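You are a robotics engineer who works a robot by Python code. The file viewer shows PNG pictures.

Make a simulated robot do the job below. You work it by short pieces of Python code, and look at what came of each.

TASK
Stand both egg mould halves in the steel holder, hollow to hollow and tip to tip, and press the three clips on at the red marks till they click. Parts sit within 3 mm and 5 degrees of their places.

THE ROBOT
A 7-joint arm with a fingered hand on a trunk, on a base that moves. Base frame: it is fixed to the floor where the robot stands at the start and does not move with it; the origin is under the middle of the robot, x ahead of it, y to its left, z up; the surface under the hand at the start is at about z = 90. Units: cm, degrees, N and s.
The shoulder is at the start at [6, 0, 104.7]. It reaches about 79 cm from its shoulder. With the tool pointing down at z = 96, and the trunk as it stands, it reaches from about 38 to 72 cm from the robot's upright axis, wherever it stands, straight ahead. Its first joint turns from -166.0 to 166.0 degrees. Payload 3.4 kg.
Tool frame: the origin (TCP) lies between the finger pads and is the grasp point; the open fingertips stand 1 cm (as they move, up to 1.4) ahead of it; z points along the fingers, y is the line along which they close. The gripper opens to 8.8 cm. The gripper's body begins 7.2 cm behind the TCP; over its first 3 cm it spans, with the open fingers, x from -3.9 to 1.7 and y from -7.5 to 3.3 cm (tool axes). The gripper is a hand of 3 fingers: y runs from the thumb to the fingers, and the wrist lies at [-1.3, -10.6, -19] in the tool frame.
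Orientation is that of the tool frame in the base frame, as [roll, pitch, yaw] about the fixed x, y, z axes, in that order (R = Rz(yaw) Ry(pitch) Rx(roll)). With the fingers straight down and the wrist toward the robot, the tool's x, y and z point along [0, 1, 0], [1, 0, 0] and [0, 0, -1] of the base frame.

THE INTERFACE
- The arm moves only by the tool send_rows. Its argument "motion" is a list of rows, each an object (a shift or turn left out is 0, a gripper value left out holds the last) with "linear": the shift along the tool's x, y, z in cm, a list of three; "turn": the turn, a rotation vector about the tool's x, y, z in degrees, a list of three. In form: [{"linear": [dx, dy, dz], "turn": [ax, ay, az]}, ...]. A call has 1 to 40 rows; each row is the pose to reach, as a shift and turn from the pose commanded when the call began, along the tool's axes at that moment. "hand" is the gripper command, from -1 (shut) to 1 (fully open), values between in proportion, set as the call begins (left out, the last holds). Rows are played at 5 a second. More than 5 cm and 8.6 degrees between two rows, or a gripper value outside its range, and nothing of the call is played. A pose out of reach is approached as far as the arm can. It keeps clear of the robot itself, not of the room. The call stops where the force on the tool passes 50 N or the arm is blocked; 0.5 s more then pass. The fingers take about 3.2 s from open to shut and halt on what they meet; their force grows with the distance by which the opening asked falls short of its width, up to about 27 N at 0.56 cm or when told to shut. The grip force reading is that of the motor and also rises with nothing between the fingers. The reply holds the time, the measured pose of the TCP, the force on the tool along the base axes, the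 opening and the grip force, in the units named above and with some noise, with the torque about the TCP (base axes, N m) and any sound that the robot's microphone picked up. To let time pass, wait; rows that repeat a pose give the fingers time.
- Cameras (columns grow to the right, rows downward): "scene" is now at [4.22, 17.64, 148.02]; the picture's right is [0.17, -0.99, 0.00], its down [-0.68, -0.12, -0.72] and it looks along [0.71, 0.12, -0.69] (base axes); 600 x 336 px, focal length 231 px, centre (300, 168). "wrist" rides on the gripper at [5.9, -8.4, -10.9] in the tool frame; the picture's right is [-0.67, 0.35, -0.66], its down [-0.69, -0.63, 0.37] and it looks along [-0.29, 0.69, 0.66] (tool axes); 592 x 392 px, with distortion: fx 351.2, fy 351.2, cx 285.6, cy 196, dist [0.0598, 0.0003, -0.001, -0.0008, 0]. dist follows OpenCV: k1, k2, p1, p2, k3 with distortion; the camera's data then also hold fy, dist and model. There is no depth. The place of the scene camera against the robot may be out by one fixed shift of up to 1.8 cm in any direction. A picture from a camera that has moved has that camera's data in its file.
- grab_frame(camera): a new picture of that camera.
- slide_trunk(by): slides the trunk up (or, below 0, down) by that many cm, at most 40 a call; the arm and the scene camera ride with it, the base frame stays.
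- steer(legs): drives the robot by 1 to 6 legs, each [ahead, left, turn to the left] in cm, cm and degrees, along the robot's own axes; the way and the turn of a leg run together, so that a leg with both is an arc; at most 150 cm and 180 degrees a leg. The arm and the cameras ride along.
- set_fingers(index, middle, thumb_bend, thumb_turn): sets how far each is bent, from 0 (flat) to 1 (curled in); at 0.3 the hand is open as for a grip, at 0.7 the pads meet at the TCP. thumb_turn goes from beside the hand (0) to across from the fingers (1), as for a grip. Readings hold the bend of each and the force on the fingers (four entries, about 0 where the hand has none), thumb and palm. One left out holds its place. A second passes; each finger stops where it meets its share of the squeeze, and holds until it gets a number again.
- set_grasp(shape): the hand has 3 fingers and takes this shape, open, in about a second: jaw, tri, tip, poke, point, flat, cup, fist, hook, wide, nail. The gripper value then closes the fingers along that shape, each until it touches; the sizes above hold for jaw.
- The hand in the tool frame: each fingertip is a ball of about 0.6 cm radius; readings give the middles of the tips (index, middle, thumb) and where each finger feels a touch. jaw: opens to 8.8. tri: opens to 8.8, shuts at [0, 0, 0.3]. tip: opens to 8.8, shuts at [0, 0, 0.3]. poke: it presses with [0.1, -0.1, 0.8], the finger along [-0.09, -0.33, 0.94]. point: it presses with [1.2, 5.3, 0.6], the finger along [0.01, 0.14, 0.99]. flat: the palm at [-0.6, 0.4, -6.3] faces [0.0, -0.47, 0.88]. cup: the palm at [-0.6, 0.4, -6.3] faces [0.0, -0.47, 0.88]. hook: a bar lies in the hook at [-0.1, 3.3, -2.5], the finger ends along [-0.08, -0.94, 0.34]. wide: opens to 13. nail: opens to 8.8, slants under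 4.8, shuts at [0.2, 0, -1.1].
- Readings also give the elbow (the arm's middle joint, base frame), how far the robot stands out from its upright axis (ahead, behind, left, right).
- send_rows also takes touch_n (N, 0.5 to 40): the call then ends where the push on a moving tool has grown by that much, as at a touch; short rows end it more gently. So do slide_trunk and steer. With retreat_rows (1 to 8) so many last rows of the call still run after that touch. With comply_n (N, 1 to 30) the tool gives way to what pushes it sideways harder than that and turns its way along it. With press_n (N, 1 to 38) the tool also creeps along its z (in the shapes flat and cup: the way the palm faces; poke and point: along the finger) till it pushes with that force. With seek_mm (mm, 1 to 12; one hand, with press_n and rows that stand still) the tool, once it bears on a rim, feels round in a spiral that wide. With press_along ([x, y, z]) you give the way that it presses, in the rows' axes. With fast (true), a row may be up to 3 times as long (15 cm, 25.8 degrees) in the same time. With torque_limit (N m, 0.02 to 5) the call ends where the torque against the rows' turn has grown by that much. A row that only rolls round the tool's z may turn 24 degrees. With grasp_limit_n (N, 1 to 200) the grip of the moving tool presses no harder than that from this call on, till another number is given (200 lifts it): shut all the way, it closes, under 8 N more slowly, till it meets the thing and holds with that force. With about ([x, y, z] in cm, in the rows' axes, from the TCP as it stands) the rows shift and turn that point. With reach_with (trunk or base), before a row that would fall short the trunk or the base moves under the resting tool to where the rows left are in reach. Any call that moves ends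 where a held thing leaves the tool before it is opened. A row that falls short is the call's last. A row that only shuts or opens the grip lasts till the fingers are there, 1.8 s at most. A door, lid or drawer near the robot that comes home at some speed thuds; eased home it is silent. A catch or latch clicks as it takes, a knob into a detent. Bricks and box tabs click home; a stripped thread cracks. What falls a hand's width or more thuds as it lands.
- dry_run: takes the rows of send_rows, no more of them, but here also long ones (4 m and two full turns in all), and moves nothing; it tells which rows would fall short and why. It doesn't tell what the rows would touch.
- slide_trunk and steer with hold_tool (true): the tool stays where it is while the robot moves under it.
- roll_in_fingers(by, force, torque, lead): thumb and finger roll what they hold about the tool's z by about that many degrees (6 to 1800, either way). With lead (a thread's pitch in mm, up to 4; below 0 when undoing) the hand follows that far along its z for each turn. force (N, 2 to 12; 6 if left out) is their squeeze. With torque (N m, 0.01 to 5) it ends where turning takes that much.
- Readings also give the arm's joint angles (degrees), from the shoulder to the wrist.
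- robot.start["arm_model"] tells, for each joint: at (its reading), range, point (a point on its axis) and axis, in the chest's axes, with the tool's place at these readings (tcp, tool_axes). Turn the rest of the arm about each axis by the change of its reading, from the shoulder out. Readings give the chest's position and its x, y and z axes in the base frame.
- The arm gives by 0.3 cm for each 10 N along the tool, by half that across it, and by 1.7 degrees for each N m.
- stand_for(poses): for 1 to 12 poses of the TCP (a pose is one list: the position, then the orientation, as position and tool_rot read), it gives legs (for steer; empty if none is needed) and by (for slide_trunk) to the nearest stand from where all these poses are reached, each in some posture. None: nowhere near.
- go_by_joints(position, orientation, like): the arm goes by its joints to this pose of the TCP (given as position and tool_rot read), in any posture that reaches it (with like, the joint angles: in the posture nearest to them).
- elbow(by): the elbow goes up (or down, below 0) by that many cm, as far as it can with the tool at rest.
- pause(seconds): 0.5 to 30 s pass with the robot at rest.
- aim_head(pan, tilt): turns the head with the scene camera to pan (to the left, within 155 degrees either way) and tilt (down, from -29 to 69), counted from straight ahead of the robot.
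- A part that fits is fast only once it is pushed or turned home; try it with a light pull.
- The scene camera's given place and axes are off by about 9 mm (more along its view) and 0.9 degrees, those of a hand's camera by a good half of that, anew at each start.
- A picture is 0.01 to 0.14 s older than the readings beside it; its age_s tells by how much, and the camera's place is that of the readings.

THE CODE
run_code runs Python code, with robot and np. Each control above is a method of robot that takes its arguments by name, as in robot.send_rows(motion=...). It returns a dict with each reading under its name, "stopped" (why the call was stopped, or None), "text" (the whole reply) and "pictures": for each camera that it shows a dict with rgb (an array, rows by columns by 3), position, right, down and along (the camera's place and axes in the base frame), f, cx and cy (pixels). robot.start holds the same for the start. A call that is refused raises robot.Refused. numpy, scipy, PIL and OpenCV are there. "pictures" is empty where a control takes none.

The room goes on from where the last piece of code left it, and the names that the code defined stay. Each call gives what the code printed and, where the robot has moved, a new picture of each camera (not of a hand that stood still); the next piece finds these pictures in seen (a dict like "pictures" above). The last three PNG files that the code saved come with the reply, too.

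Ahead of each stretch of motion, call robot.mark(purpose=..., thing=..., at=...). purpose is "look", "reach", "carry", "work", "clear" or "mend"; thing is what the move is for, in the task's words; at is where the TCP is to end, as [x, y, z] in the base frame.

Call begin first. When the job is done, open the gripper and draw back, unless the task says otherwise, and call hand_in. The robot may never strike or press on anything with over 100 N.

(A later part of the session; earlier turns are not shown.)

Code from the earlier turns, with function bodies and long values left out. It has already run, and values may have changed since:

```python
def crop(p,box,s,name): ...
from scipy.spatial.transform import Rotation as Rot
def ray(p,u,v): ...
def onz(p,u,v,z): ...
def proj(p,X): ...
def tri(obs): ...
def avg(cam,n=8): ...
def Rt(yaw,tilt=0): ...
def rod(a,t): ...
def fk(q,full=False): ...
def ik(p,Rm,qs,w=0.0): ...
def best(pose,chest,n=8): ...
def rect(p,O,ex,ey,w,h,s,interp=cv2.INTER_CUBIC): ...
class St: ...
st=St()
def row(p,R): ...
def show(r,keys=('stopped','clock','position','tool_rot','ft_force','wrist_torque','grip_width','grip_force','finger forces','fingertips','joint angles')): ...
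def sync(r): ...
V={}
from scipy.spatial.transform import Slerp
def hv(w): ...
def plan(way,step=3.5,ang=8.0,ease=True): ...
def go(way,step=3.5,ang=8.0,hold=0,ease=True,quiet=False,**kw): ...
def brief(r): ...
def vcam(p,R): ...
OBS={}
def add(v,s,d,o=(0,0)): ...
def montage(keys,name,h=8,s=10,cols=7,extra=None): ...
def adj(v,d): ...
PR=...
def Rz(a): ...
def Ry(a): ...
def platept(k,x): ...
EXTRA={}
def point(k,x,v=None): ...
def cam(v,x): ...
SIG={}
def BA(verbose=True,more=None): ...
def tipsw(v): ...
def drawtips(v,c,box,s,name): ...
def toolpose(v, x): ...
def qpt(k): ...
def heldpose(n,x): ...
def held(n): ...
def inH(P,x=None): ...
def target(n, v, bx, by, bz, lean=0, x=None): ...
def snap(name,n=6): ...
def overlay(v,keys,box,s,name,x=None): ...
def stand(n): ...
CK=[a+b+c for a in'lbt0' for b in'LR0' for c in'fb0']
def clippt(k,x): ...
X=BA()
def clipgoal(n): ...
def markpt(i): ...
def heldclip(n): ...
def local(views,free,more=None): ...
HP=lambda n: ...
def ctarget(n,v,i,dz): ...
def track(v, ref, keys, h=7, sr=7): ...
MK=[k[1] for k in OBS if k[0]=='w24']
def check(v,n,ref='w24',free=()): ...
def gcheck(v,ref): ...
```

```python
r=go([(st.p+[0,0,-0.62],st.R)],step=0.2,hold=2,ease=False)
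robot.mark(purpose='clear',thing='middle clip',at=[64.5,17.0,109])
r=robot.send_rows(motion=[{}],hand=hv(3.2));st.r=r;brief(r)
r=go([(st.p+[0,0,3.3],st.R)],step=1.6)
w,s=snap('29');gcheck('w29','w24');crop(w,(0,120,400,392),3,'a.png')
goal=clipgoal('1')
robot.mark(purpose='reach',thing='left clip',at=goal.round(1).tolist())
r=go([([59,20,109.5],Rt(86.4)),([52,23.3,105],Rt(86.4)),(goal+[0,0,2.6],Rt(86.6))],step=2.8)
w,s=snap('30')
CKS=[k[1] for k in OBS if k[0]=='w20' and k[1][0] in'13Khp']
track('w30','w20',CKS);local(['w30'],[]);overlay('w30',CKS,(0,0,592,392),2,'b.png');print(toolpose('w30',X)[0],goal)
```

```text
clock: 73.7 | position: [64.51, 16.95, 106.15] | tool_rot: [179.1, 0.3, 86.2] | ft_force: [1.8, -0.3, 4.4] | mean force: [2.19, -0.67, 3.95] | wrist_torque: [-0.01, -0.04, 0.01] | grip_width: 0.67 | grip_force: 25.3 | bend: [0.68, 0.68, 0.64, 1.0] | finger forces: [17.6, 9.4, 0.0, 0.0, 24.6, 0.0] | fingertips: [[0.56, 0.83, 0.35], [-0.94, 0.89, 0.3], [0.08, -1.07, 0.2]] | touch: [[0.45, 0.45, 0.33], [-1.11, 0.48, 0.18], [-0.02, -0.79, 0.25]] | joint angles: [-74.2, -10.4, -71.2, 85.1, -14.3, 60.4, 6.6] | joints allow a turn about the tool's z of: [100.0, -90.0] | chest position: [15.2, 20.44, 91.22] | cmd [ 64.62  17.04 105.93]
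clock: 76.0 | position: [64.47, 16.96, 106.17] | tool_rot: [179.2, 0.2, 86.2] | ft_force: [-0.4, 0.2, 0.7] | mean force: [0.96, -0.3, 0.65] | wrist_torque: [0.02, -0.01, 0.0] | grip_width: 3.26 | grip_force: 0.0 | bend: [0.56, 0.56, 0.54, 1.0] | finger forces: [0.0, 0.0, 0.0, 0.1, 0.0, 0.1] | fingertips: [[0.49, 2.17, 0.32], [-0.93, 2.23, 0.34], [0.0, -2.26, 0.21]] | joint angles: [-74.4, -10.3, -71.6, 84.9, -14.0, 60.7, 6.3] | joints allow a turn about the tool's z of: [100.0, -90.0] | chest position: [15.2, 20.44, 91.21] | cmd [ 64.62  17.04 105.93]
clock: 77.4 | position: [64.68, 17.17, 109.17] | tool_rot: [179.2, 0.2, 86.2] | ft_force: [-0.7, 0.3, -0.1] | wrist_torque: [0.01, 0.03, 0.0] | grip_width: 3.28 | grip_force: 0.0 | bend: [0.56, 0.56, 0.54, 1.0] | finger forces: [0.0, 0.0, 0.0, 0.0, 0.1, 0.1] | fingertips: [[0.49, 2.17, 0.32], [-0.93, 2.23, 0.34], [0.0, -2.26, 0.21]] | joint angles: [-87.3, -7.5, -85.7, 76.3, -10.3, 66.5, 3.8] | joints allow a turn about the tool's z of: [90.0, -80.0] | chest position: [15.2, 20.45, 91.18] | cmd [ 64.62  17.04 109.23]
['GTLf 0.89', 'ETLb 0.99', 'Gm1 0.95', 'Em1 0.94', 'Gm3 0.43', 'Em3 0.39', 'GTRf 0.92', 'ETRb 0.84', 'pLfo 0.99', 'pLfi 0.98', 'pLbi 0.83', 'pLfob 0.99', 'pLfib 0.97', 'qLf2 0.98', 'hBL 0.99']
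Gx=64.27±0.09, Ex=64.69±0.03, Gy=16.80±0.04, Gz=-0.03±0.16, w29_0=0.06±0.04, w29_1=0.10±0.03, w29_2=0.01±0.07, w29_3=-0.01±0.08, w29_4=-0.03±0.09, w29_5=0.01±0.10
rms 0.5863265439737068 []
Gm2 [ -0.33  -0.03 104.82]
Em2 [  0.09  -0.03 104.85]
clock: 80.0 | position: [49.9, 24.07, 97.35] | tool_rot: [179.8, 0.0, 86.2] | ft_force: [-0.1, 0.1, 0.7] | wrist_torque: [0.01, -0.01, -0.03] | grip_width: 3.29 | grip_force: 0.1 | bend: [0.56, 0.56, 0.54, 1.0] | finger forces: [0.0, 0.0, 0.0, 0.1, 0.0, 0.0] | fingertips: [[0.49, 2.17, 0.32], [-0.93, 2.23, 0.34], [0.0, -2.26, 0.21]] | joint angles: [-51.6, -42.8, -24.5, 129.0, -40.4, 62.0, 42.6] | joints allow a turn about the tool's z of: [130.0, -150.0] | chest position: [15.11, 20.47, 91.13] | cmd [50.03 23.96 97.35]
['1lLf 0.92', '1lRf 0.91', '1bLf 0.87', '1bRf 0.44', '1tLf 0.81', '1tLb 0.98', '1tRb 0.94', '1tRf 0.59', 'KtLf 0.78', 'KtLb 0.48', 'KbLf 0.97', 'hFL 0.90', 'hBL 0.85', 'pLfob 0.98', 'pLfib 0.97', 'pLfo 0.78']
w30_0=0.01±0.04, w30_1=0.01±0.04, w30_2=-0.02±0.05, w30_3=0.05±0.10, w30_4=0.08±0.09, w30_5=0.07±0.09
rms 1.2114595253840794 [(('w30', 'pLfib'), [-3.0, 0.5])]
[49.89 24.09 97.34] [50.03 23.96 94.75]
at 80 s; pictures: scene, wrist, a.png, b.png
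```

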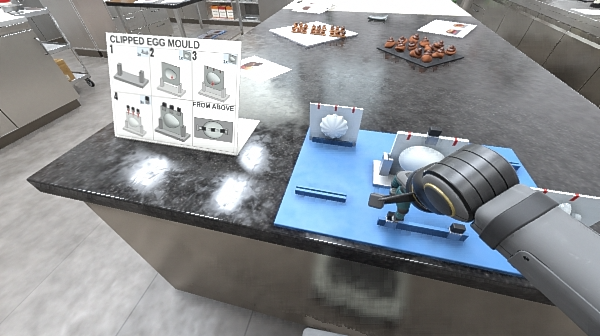

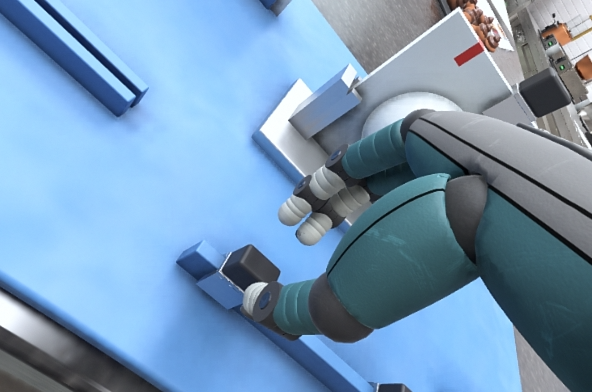

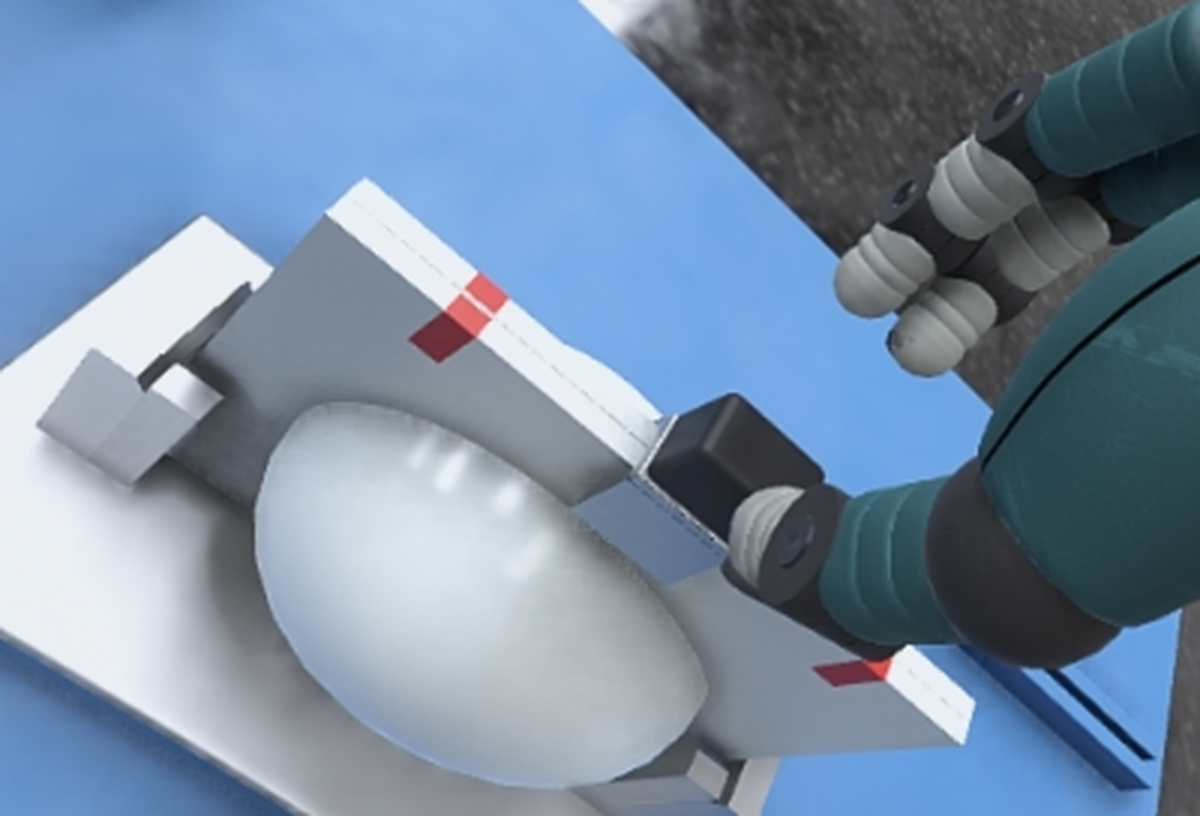

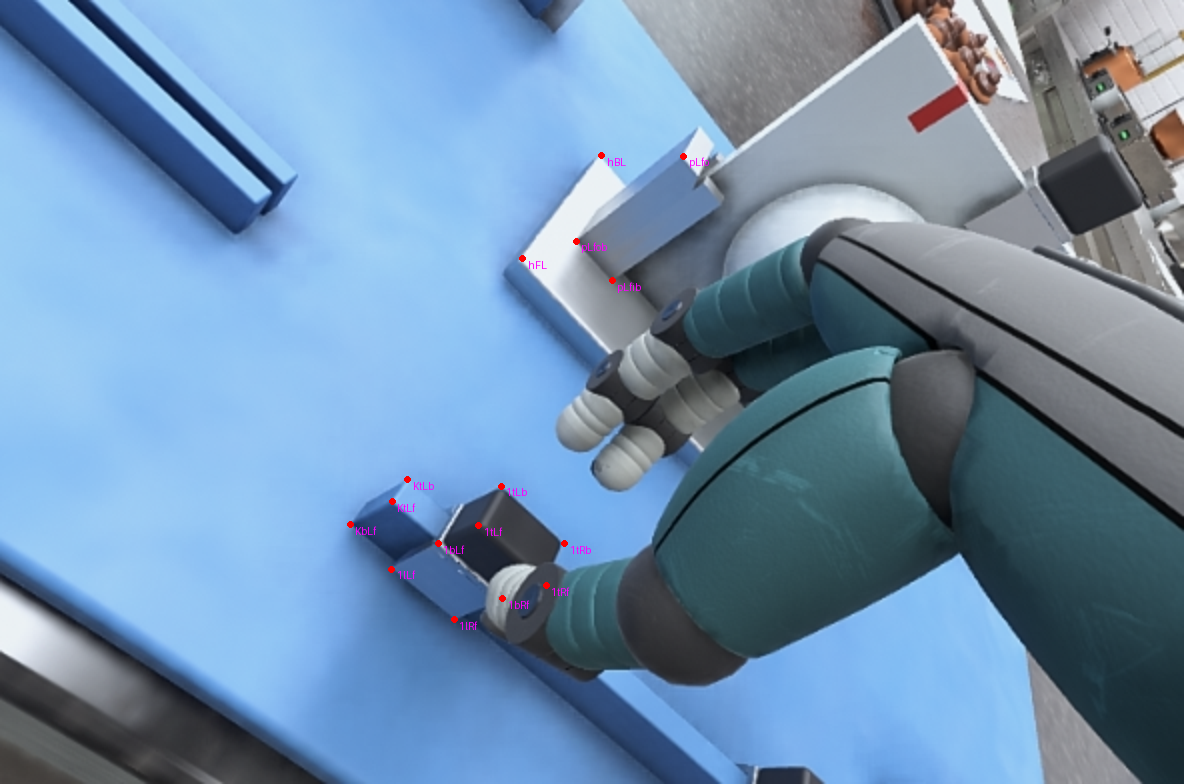

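```python
p,R=toolpose('w30',X)
r=go([(st.p+(goal-p)*[0.5,0.7,1]+[0,0,-.05],st.R)],step=1.3)
r=robot.send_rows(motion=[{}]*2,hand=-1,grasp_limit_n=25);st.r=r;brief(r)
w,s=snap('31');crop(w,(150,150,400,360),4,'a.png')
m=markpt(1);print(m)
if r['finger forces'][4]>15 and 0.4<r['grip_width']<1.0 and min(r['finger forces'][:2])>4:
    robot.mark(purpose='carry',thing='left clip',at=(m+[0,.22,1.3]).round(1).tolist())
    r=go([(st.p+[0,0,2.6],st.R)],step=1.0)
    r=go([([53.3,23.4,106],st.R),([60.7,22.2,110],st.R),(m+[0.0,0.15,3.5],Rt(86.6))],step=2.8,hold=3)
    w,s=snap('32');crop(w,(0,0,592,392),2,'b.png');crop(w,(190,200,330,330),8,'c.png')
```

```text
clock: 81.3 | position: [50.04, 24.07, 94.62] | tool_rot: [179.8, 0.0, 86.2] | ft_force: [-0.4, -0.5, -0.3] | wrist_torque: [0.01, -0.04, -0.03] | grip_width: 3.29 | grip_force: 0.0 | bend: [0.56, 0.56, 0.54, 1.0] | finger forces: [0.1, 0.1, 0.1, 0.1, 0.0, 0.0] | fingertips: [[0.49, 2.17, 0.32], [-0.93, 2.23, 0.34], [0.0, -2.26, 0.21]] | joint angles: [-50.0, -42.9, -25.4, 134.0, -41.8, 57.2, 44.1] | joints allow a turn about the tool's z of: [150.0, -170.0] | chest position: [15.11, 20.47, 91.13] | cmd [50.1  23.87 94.71]
clock: 83.3 | position: [49.99, 23.93, 94.69] | tool_rot: [179.7, 0.0, 86.3] | ft_force: [2.0, 1.0, 0.2] | mean force: [1.17, 0.12, 0.07] | wrist_torque: [-0.01, -0.02, 0.03] | grip_width: 0.66 | grip_force: 25.5 | bend: [0.68, 0.67, 0.65, 1.0] | finger forces: [15.0, 9.5, 0.0, 0.0, 22.1, 0.0] | fingertips: [[0.39, 0.95, 0.3], [-0.91, 0.95, 0.42], [0.06, -1.07, 0.23]] | touch: [[0.41, 0.59, 0.21], [-0.88, 0.61, 0.4], [0.01, -0.62, 0.16]] | joint angles: [-50.0, -43.0, -25.5, 133.9, -41.9, 57.1, 44.0] | joints allow a turn about the tool's z of: [150.0, -170.0] | chest position: [15.14, 20.48, 91.13] | cmd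 [50.1  23.87 94.71]
[ 64.77  21.38 104.83]
clock: 84.6 | position: [50.04, 23.97, 97.26] | tool_rot: [179.8, 0.0, 86.2] | ft_force: [-0.1, 0.2, -0.9] | wrist_torque: [0.05, -0.02, 0.04] | grip_width: 0.66 | grip_force: 25.3 | bend: [0.68, 0.68, 0.65, 1.0] | finger forces: [14.7, 8.3, 0.0, 0.1, 23.0, 0.0] | fingertips: [[0.39, 0.95, 0.3], [-0.92, 0.83, 0.34], [0.16, -1.11, 0.23]] | touch: [[0.37, 0.58, 0.25], [-0.83, 0.51, 0.29], [0.08, -0.72, 0.19]] | joint angles: [-50.6, -42.5, -24.4, 129.1, -39.9, 61.2, 41.9] | joints allow a turn about the tool's z of: [130.0, -150.0] | chest position: [15.11, 20.47, 91.13] | cmd [50.1  23.87 97.31]
clock: 87.0 | position: [64.86, 21.57, 108.32] | tool_rot: [179.8, 0.0, 86.2] | ft_force: [-0.5, -0.8, -0.5] | mean force: [0.93, -0.32, -0.08] | wrist_torque: [0.01, 0.01, -0.01] | grip_width: 0.64 | grip_force: 25.3 | bend: [0.68, 0.68, 0.65, 1.0] | finger forces: [15.4, 9.0, 0.0, 0.0, 24.3, 0.0] | fingertips: [[0.39, 0.95, 0.3], [-1.04, 0.83, 0.28], [-0.02, -1.13, 0.22]] | touch: [[0.53, 0.64, 0.34], [-1.12, 0.49, 0.29], [-0.03, -0.74, 0.24]] | joint angles: [-65.4, -0.4, -64.2, 77.8, -3.6, 65.3, 5.4] | joints allow a turn about the tool's z of: [80.0, -80.0] | chest position: [15.26, 20.38, 91.32] | cmd [ 64.77  21.53 108.33]
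at 87 s; pictures: scene, wrist, a.png, b.png, c.png
```

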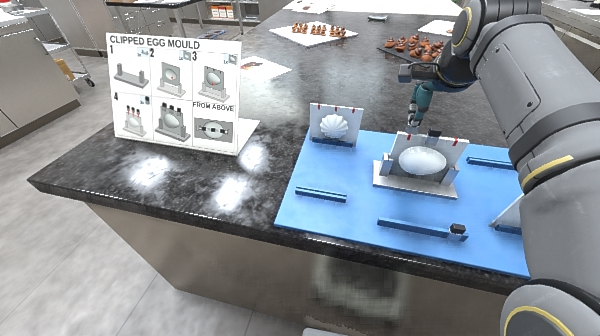

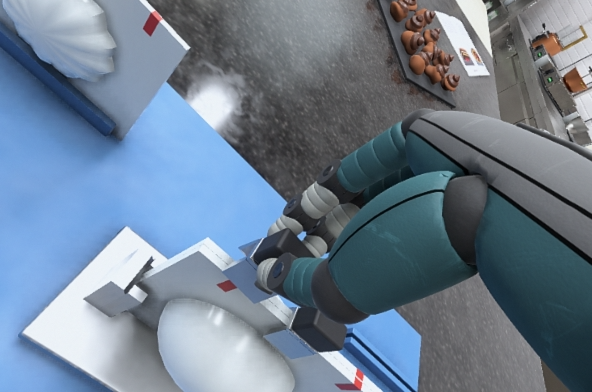

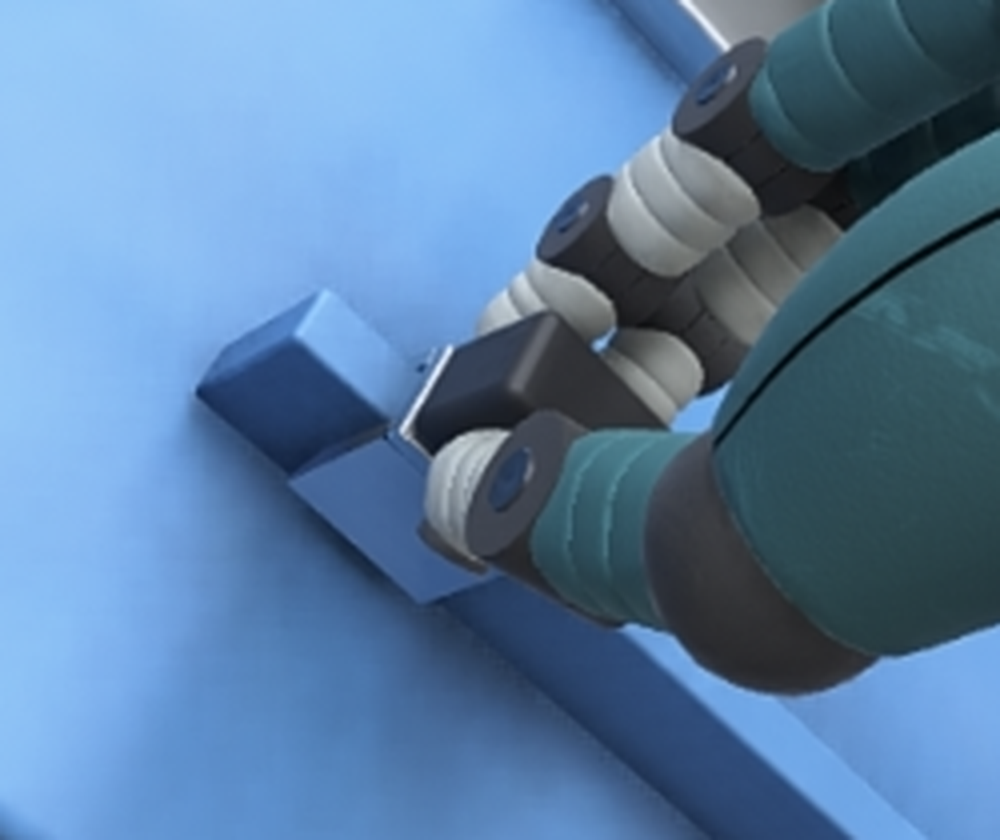

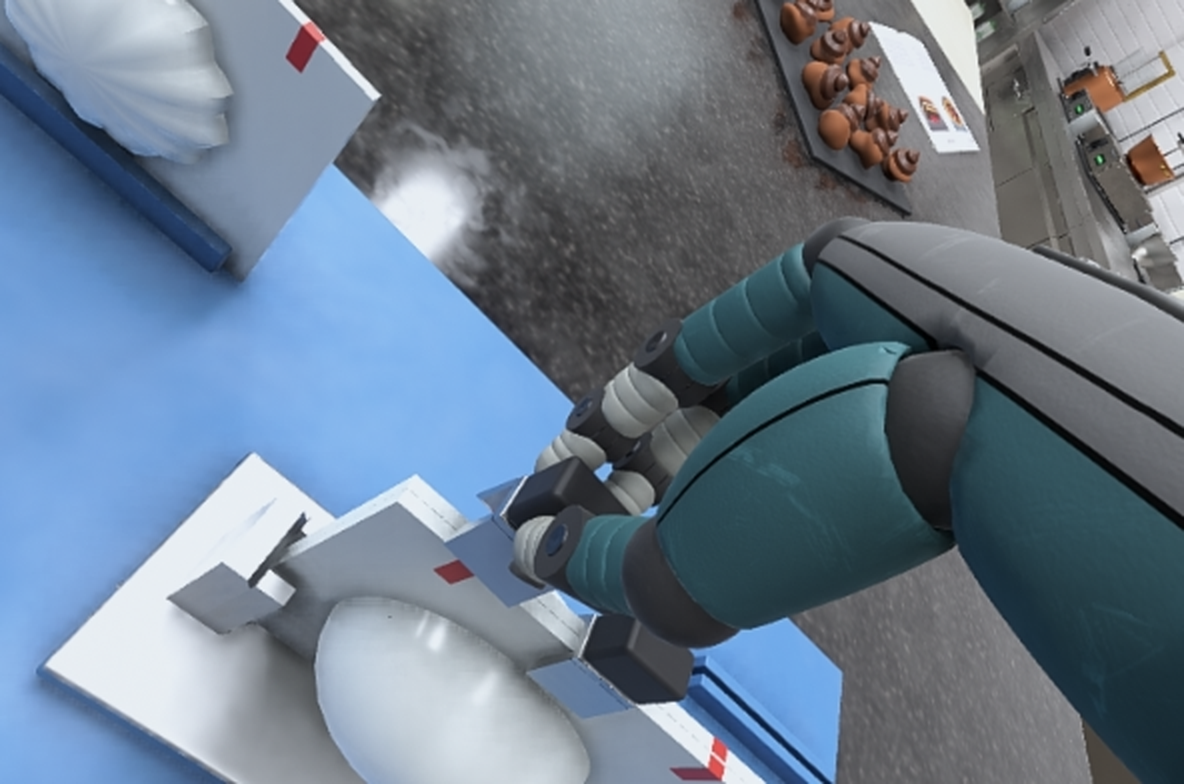

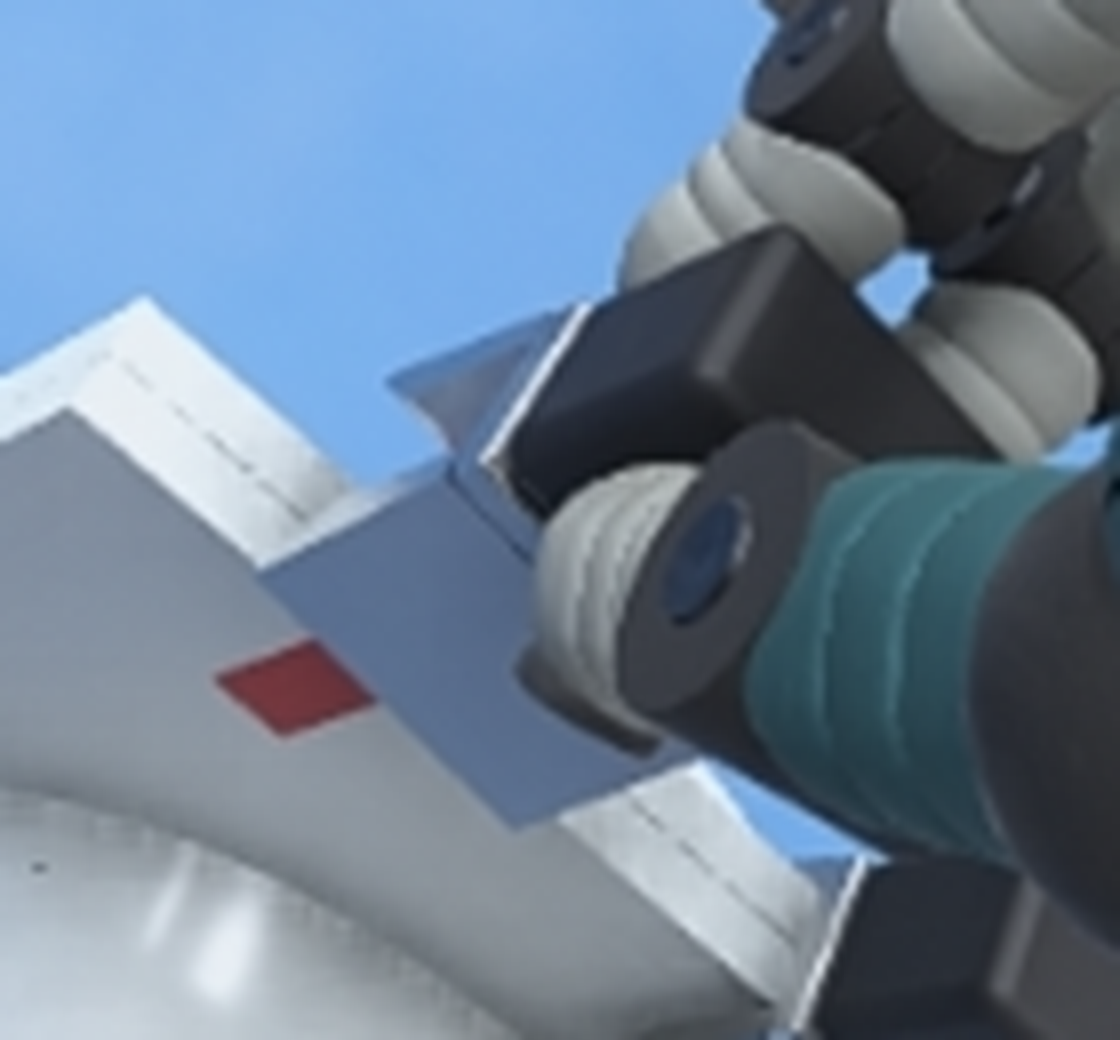

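```python
heldclip('N');heldclip('O')
def seated(n,i):
    for j in range(3): PR[n+'p%d'%j]=(0,(.04,.3,.3)[j]);PR[n+'q%d'%j]=(0,3)
    for k in CK: EXTRA[n+k]=(lambda k:lambda x,v:point('Gm%d'%i,x)+Rz(x['Ga'])@(np.array([x[n+'p0']+.2,x[n+'p1'],x[n+'p2']])+Rot.from_rotvec([x[n+'q%d'%j] for j in range(3)],degrees=True).apply(clippt(k,x))))(k)
seated('P',2)
add('w32',8,{'OlLf':(256,574),'OlRf':(515,833),'OlLb':(384,381),'ObLf':(485,463),'ObLb':(585,303),'OtLf':(706,378),'OtLb':(789,214),'GTLf':(67,407),'ETLb':(143,293),'PbLb':(863,857),'PbLf':(795,1032)},(190,200))
add('w31',4,{'NlLf':(287,483),'NlRf':(421,606),'NbLf':(401,430),'NbLb':(450,346),'NtLf':(513,389),'NtLb':(555,304),'KtLf':(298,333),'KtLb':(325,288),'KbLf':(193,392)},(150,150))
add('w32',2,{'Gm3':(716,767),'Em3':(720,750),'pLfo':(221,561),'pLfi':(248,581),'pLbi':(304,512),'pLfob':(166,597),'pLfib':(220,636),'qLf2':(296,591),'hBL':(253,452),'hFL':(44,668),'PlLf':(527,673),'PlRf':(581,720)})
for k in OBS:
    if k[1][:2] in('Nt','Ot'): SIG[k]=1.2
def grip_pt(n,x): a,B=heldpose(n,x);return a+B@[0,0.2,1.1]
local(['w31','w32'],HP('N')+HP('O')+HP('P'),lambda x:np.r_[(point('N000',x,'w31')-point('1000',x))/0.05,(grip_pt('N',x)-grip_pt('O',x))/0.03])
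for k in('O000','Ol00','Ot00','OlLf','OlRf','OlLb','OlRb'): print(k,inH(point(k,X,'w32')))
print(inH(markpt(1)))
montage([k for k in OBS if k[0] in('w31','w32')],'c.png')
t=ctarget('O','w32',1,1.9);print(t[0],t[1].as_euler('xyz',degrees=True))
```

```text
Np0=-0.25±0.03, Np1=0.03±0.04, Np2=1.39±0.06, Nq0=-0.59±0.77, Nq1=1.59±0.63, Nq2=0.93±0.94, Op0=-0.28±0.03, Op1=-0.03±0.04, Op2=1.39±0.06, Oq0=1.67±0.66, Oq1=1.17±0.52, Oq2=2.39±0.81, Pp0=-0.00±0.04, Pp1=-0.03±0.06, Pp2=-0.02±0.08, Pq0=0.52±0.83, Pq1=-1.08±1.01, Pq2=-0.27±1.02, w31_0=0.02±0.04, w31_1=0.02±0.03, w31_2=-0.06±0.06, w31_3=0.02±0.10, w31_4=-0.00±0.10, w31_5=0.01±0.10, w32_0=0.09±0.03, w32_1=-0.09±0.03, w32_2=0.03±0.03, w32_3=-0.01±0.07, w32_4=-0.04±0.08, w32_5=-0.02±0.08
rms 0.7098405535813892 [(('w32', 'OlLf'), [-0.6, 2.2])]
O000 [ -0.11   4.49 106.94]
Ol00 [ -0.16   4.53 105.3 ]
Ot00 [ -0.06   4.44 108.96]
OlLf [ -0.94   5.65 105.35]
OlRf [ -1.05   3.48 105.3 ]
OlLb [  0.73   5.57 105.3 ]
OlRb [  0.63   3.4  105.25]
[ -0.11   4.57 104.83]
[ 64.7   21.65 108.12] [178.41   1.35  89.31]
at 87 s; pictures: c.png
```

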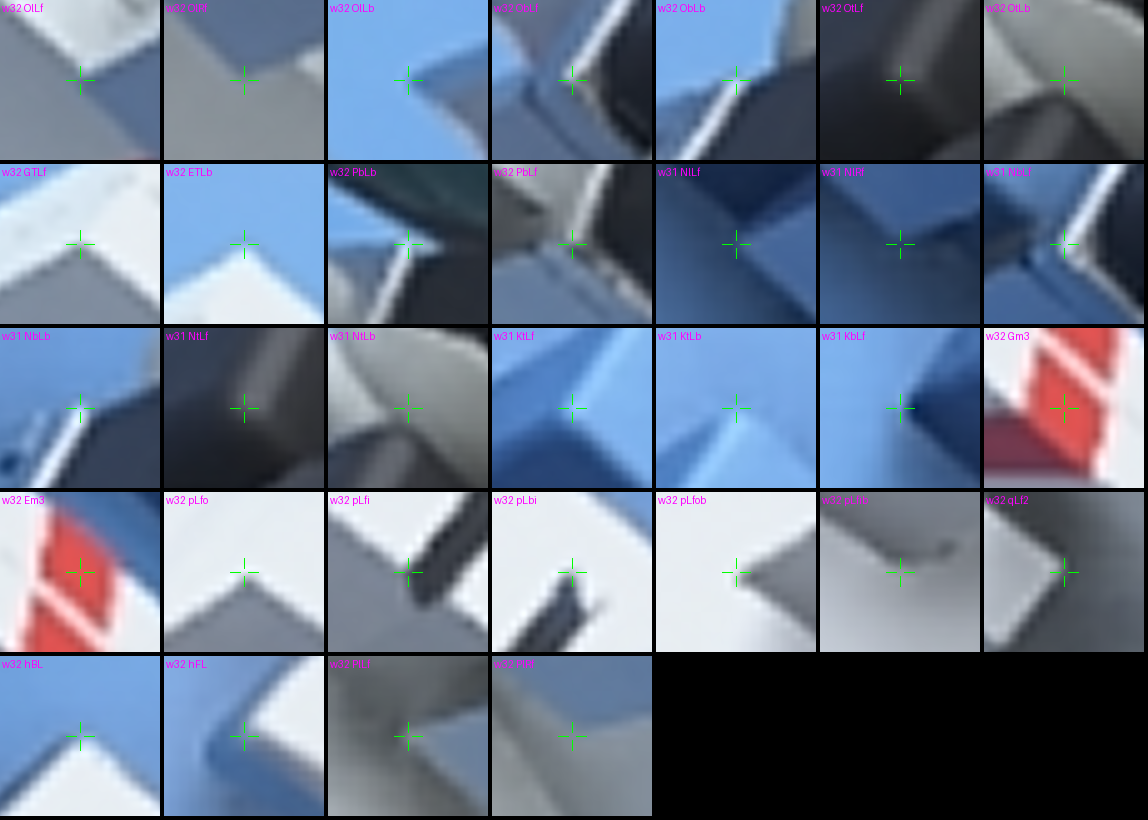

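```python
r=go([ctarget('O','w32',1,1.7),ctarget('O','w32',1,0.8)],step=0.3,ang=1.5,touch_n=4,hold=2)
w,s=snap('33')
MK=[k[1] for k in OBS if k[0]=='w32' and k[1][0]!='O']
check('w33','O','w32');print(inH(markpt(1)))
overlay('w33',[k[1] for k in OBS if k[0]=='w32'],(0,160,400,392),3,'a.png')
```

```text
clock: 89.1 | position: [64.7, 21.71, 107.32] | tool_rot: [178.5, 1.2, 88.8] | ft_force: [0.2, -0.3, -1.9] | wrist_torque: [-0.01, -0.01, -0.06] | grip_width: 0.51 | grip_force: 24.6 | bend: [0.69, 0.68, 0.65, 1.0] | finger forces: [15.6, 8.8, 0.1, 0.1, 23.8, 0.0] | fingertips: [[0.41, 0.77, 0.31], [-1.11, 0.75, 0.44], [-0.08, -1.13, 0.19]] | touch: [[0.44, 0.44, 0.26], [-1.04, 0.51, 0.39], [-0.08, -0.78, 0.14]] | joint angles: [-66.3, -5.0, -61.0, 82.6, -9.7, 61.4, 6.4] | joints allow a turn about the tool's z of: [90.0, -80.0] | chest position: [15.28, 20.37, 91.3] | stopped in row 8: the force on the tool changed by as much as was asked; the commanded pose now lies on the row's line, as far along as the tool got | cmd [ 64.7   21.71 107.32]
['GTLf 0.98', 'ETLb 0.99', 'PbLb 0.77', 'PbLf 0.96', 'Em3 0.91', 'pLfo 0.99', 'pLfi 0.97', 'pLbi 0.86', 'pLfob 0.99', 'pLfib 0.96', 'qLf2 0.97', 'hBL 0.99', 'hFL 0.99', 'PlLf 0.90', 'PlRf 0.88']
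w33_0=-0.03±0.04, w33_1=-0.05±0.03, w33_2=-0.05±0.04, w33_3=0.04±0.08, w33_4=0.07±0.08, w33_5=-0.05±0.09
rms 1.0015600756075405 []
O000 [ -0.1    4.52 105.89]
Ol00 [ -0.1    4.51 104.25]
[ -0.11   4.57 104.83]
at 89 s; pictures: scene, wrist, a.png
```

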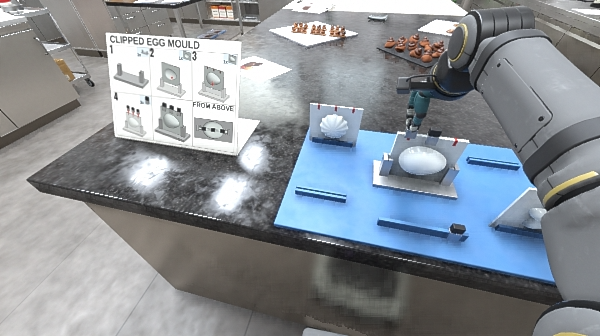

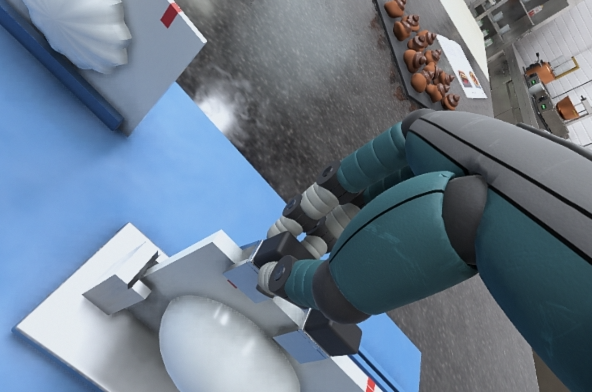

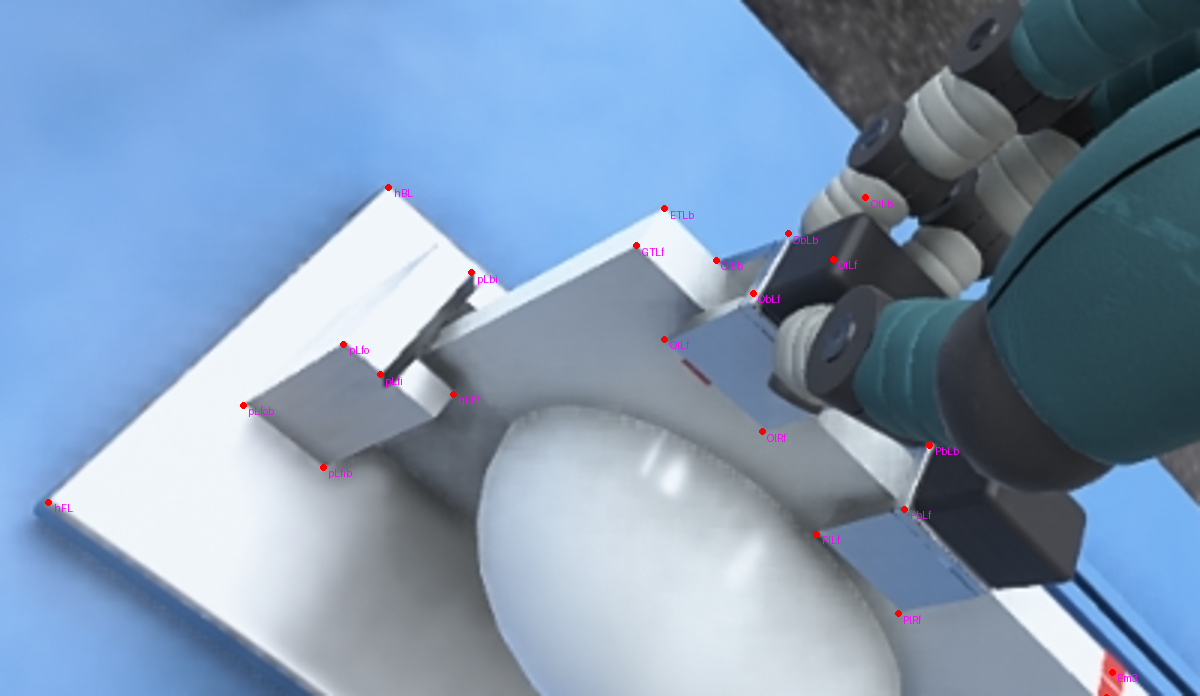

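```python
crop(V['w33'],(190,200,330,330),8,'a.png')
crop(V['s33'],(385,95,475,165),12,'b.png')
```

```text
at 89 s; pictures: a.png, b.png
```

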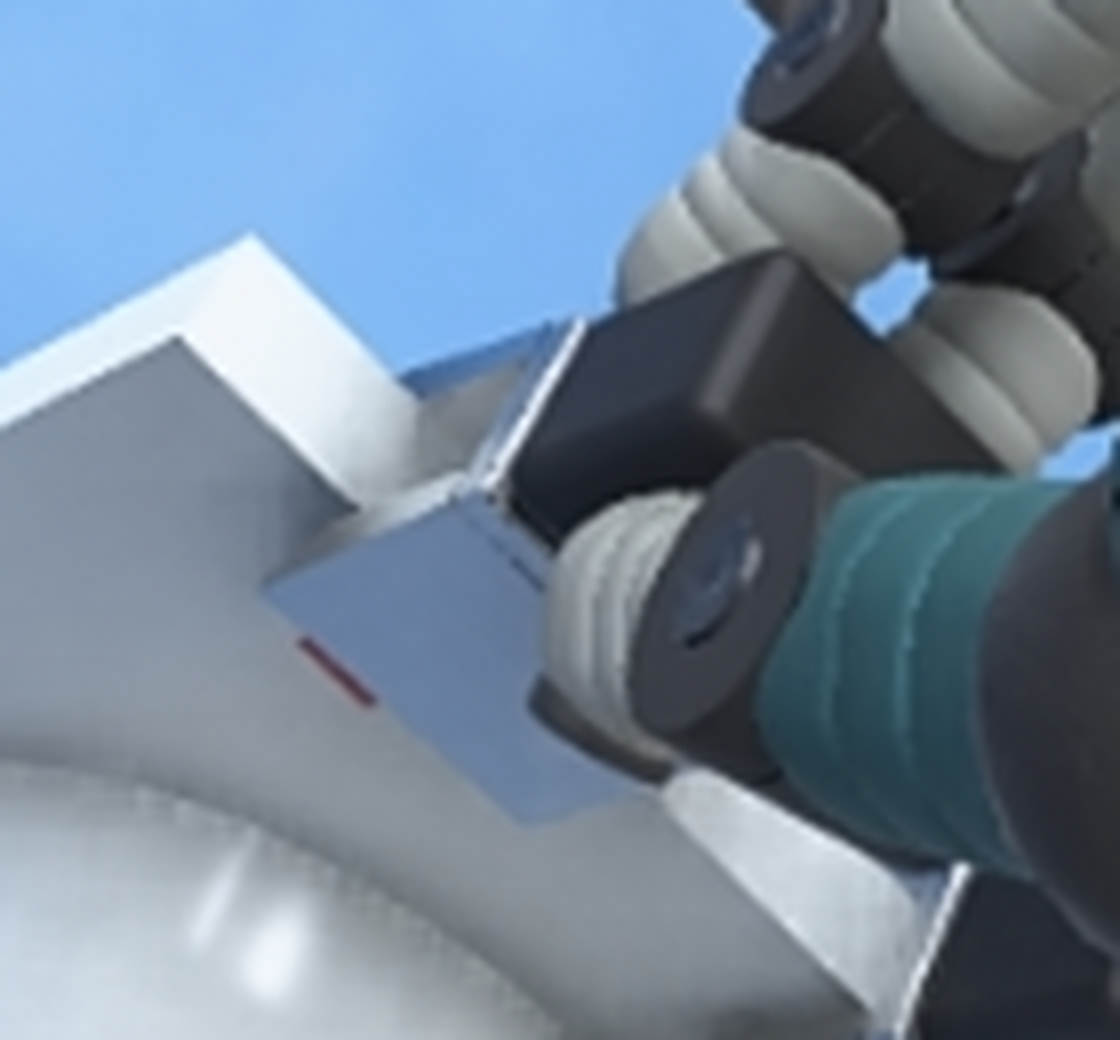

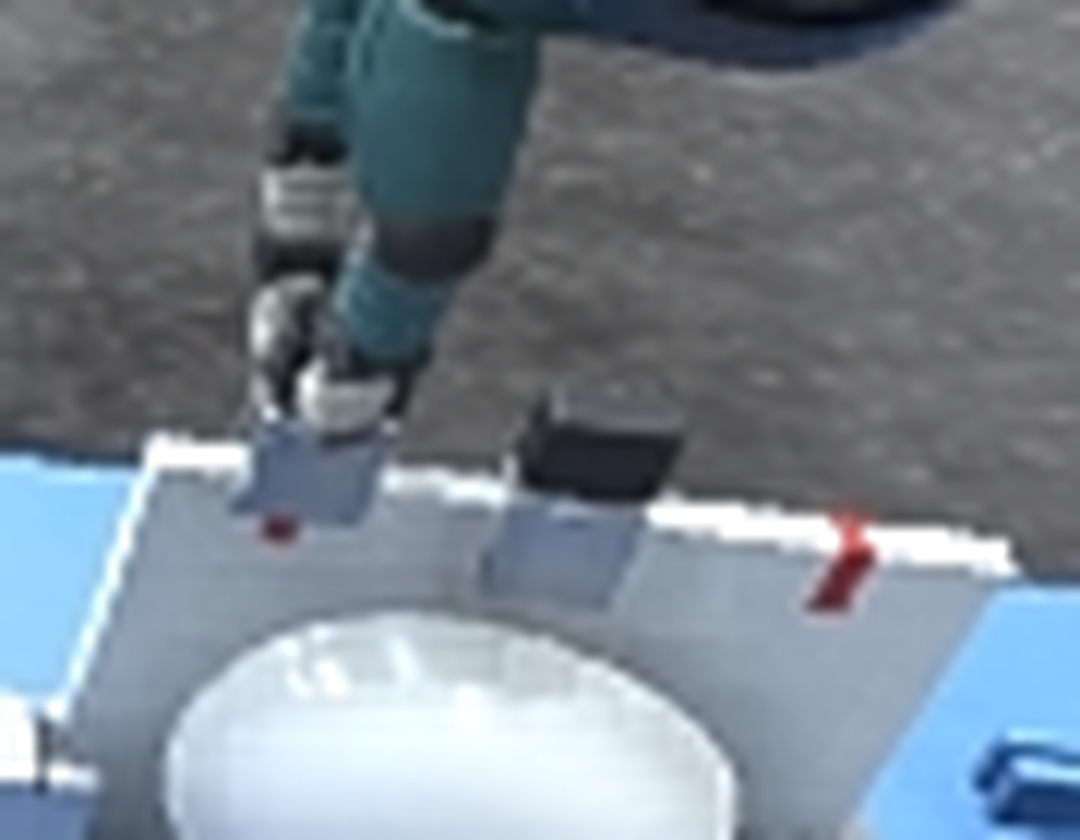

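```python
heldclip('Q')
add('w33',8,{'QlLf':(260,593),'QlRf':(526,830),'QbLf':(487,487),'QbLb':(582,318),'QtLf':(705,412),'QtLb':(789,236),'GTLf':(179,336),'ETLb':(252,231),'PbLb':(962,864)},(190,200))
SIG[('w33','QtLf')]=SIG[('w33','QtLb')]=1.2
PR.update(Gx=(X['Gx'],.05),Ex=(X['Ex'],.05))
local(['w33'],HP('Q')+['Gx','Ex'],lambda x:(grip_pt('Q',x)-grip_pt('O',x)-[-.04,-.08,0])/0.06)
for k in('Q000','Ql00','Qt00','QlLf','QlRf','QlLb','QlRb'): print(k,inH(point(k,X,'w33')))
print(inH(markpt(1)))
t=ctarget('Q','w33',1,0.5);print(st.p,t[0],t[1].as_euler('xyz',degrees=True))
```

```text
Qp0=-0.33±0.02, Qp1=-0.07±0.03, Qp2=1.39±0.04, Qq0=-1.01±0.72, Qq1=1.46±0.59, Qq2=0.02±0.91, Gx=64.25±0.03, Ex=64.70±0.03, w33_0=-0.04±0.04, w33_1=-0.05±0.03, w33_2=-0.08±0.04, w33_3=0.03±0.08, w33_4=0.03±0.08, w33_5=-0.07±0.10
rms 0.7315744078020379 []
Q000 [ -0.14   4.46 105.88]
Ql00 [ -0.07   4.47 104.24]
Qt00 [ -0.23   4.45 107.89]
QlLf [ -0.95   5.52 104.2 ]
QlRf [ -0.86   3.35 104.2 ]
QlLb [  0.72   5.59 104.28]
QlRb [  0.81   3.42 104.27]
[ -0.11   4.57 104.83]
[ 64.7   21.71 107.32] [ 64.79  21.82 106.77] [-178.9     1.42   86.43]
at 89 s; pictures: none, as the robot has not moved
```

```python
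t=(t[0],Slerp([0,1],Rot.concatenate([st.R,t[1]]))(0.8))
r=go([t],step=0.2,ang=1.0,touch_n=7,hold=2)
w,s=snap('34')
check('w34','Q','w33');print(inH(markpt(1)))
overlay('w34',[k[1] for k in OBS if k[0]=='w33'],(160,200,380,380),5,'a.png')
```

```text
clock: 90.5 | position: [64.86, 21.75, 106.89] | tool_rot: [-179.8, 1.2, 86.9] | ft_force: [1.2, -0.7, 0.4] | mean force: [1.48, -0.77, -0.01] | wrist_torque: [-0.01, -0.03, 0.01] | grip_width: 0.51 | grip_force: 25.4 | bend: [0.69, 0.67, 0.65, 1.0] | finger forces: [15.2, 9.9, 0.1, 0.0, 23.9, 0.0] | fingertips: [[0.41, 0.77, 0.31], [-1.11, 0.75, 0.44], [-0.08, -1.13, 0.19]] | touch: [[0.35, 0.57, 0.24], [-1.06, 0.43, 0.4], [-0.05, -0.81, 0.2]] | joint angles: [-65.7, -1.9, -62.4, 81.3, -6.9, 63.1, 6.6] | joints allow a turn about the tool's z of: [90.0, -80.0] | chest position: [15.28, 20.37, 91.32] | cmd [ 64.79  21.82 106.77]
['GTLf 0.98', 'ETLb 1.00', 'PbLb 0.80', 'PbLf 0.96', 'pLfo 0.99', 'pLfi 0.98', 'pLfob 0.99', 'pLfib 0.98', 'qLf2 0.98', 'hBL 0.99', 'hFL 0.99']
w34_0=-0.08±0.04, w34_1=-0.09±0.03, w34_2=0.05±0.04, w34_3=0.04±0.08, w34_4=0.07±0.08, w34_5=-0.02±0.09
rms 0.8915555068919351 []
Q000 [ -0.13   4.59 105.46]
Ql00 [ -0.11   4.6  103.82]
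[ -0.11   4.57 104.83]
at 91 s; pictures: scene, wrist, a.png
```

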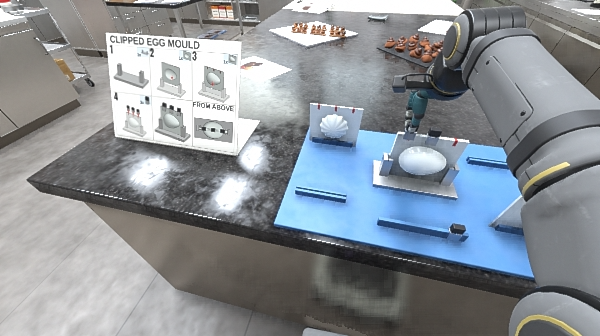

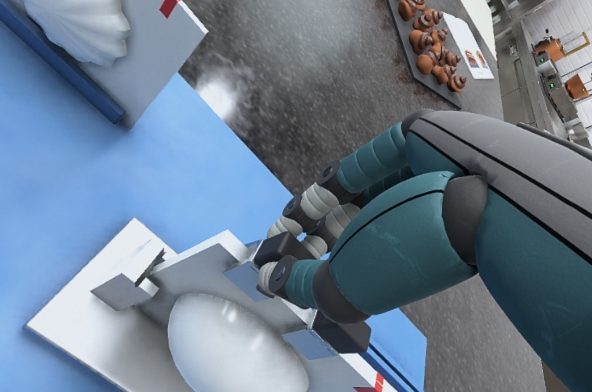

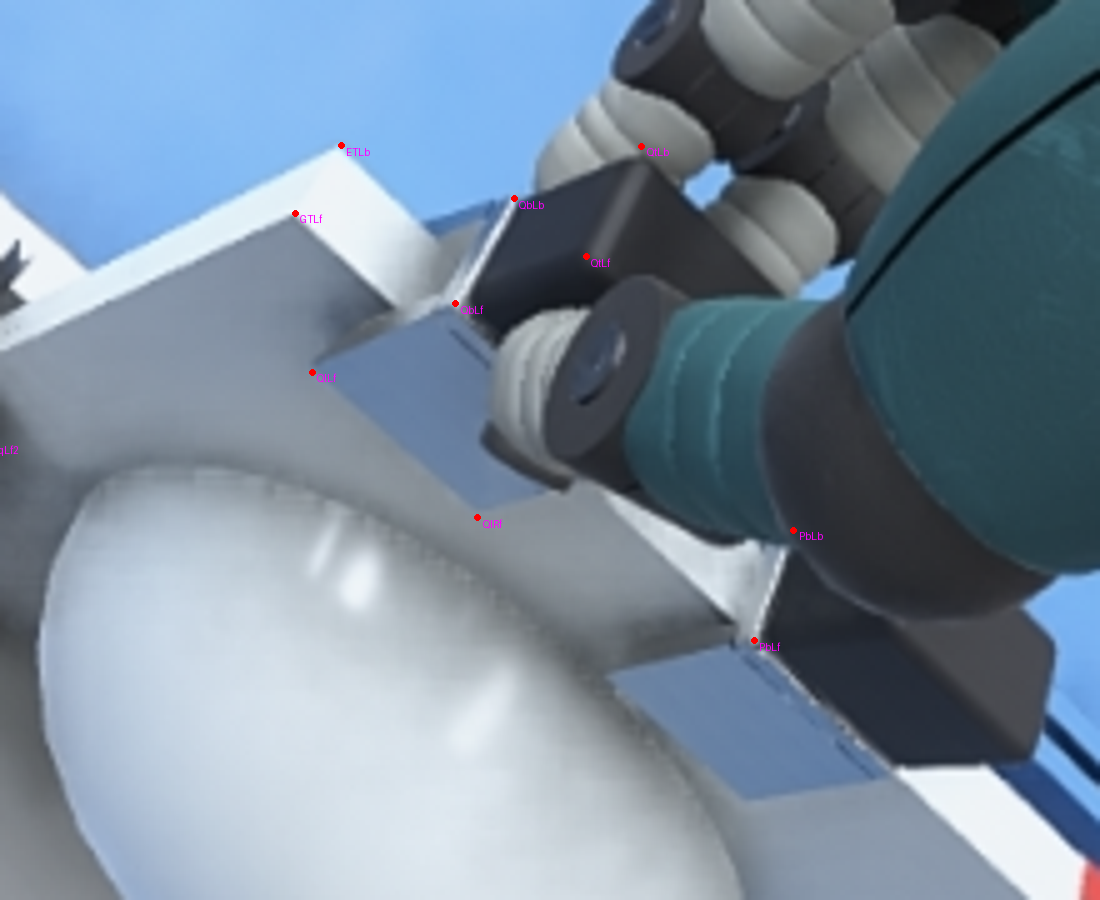

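```python
robot.mark(purpose='work',thing='left clip',at=[64.85,21.75,106.1])
r=go([(st.p+[0,-0.03,-1.3],st.R)],step=0.13,touch_n=20,ease=False)
w,s=snap('35');check('w35','Q','w34')
overlay('w35',[k[1] for k in OBS if k[0]=='w33'],(160,200,380,380),5,'a.png')
```

```text
clock: 93.3 | position: [64.87, 21.76, 105.95] | tool_rot: [179.8, 1.1, 87.0] | ft_force: [2.7, -0.6, 14.7] | wrist_torque: [0.01, -0.02, 0.01] | grip_width: 0.63 | grip_force: 24.9 | bend: [0.69, 0.68, 0.64, 1.0] | finger forces: [17.5, 11.0, 0.1, 0.0, 24.6, 0.0] | fingertips: [[0.53, 0.75, 0.31], [-0.93, 0.78, 0.47], [-0.08, -1.13, 0.19]] | touch: [[0.4, 0.54, 0.22], [-0.95, 0.56, 0.36], [-0.06, -0.83, 0.24]] | joint angles: [-65.7, -3.4, -61.2, 83.9, -9.0, 60.9, 8.0] | joints allow a turn about the tool's z of: [90.0, -80.0] | chest position: [15.23, 20.37, 91.33] | heard: snap | cmd [ 64.79  21.79 105.47]
['GTLf 1.00', 'ETLb 1.00', 'PbLf 0.96', 'pLfo 1.00', 'pLfi 0.99', 'pLfob 0.99', 'pLfib 0.98', 'qLf2 0.99', 'hBL 0.98', 'hFL 0.99']
w35_0=0.08±0.04, w35_1=-0.11±0.03, w35_2=-0.01±0.04, w35_3=0.05±0.08, w35_4=-0.04±0.08, w35_5=-0.01±0.09
rms 1.0800866251930341 []
Q000 [ -0.13   4.54 104.68]
Ql00 [ -0.1    4.55 103.03]
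at 93 s; pictures: scene, wrist, a.png
```

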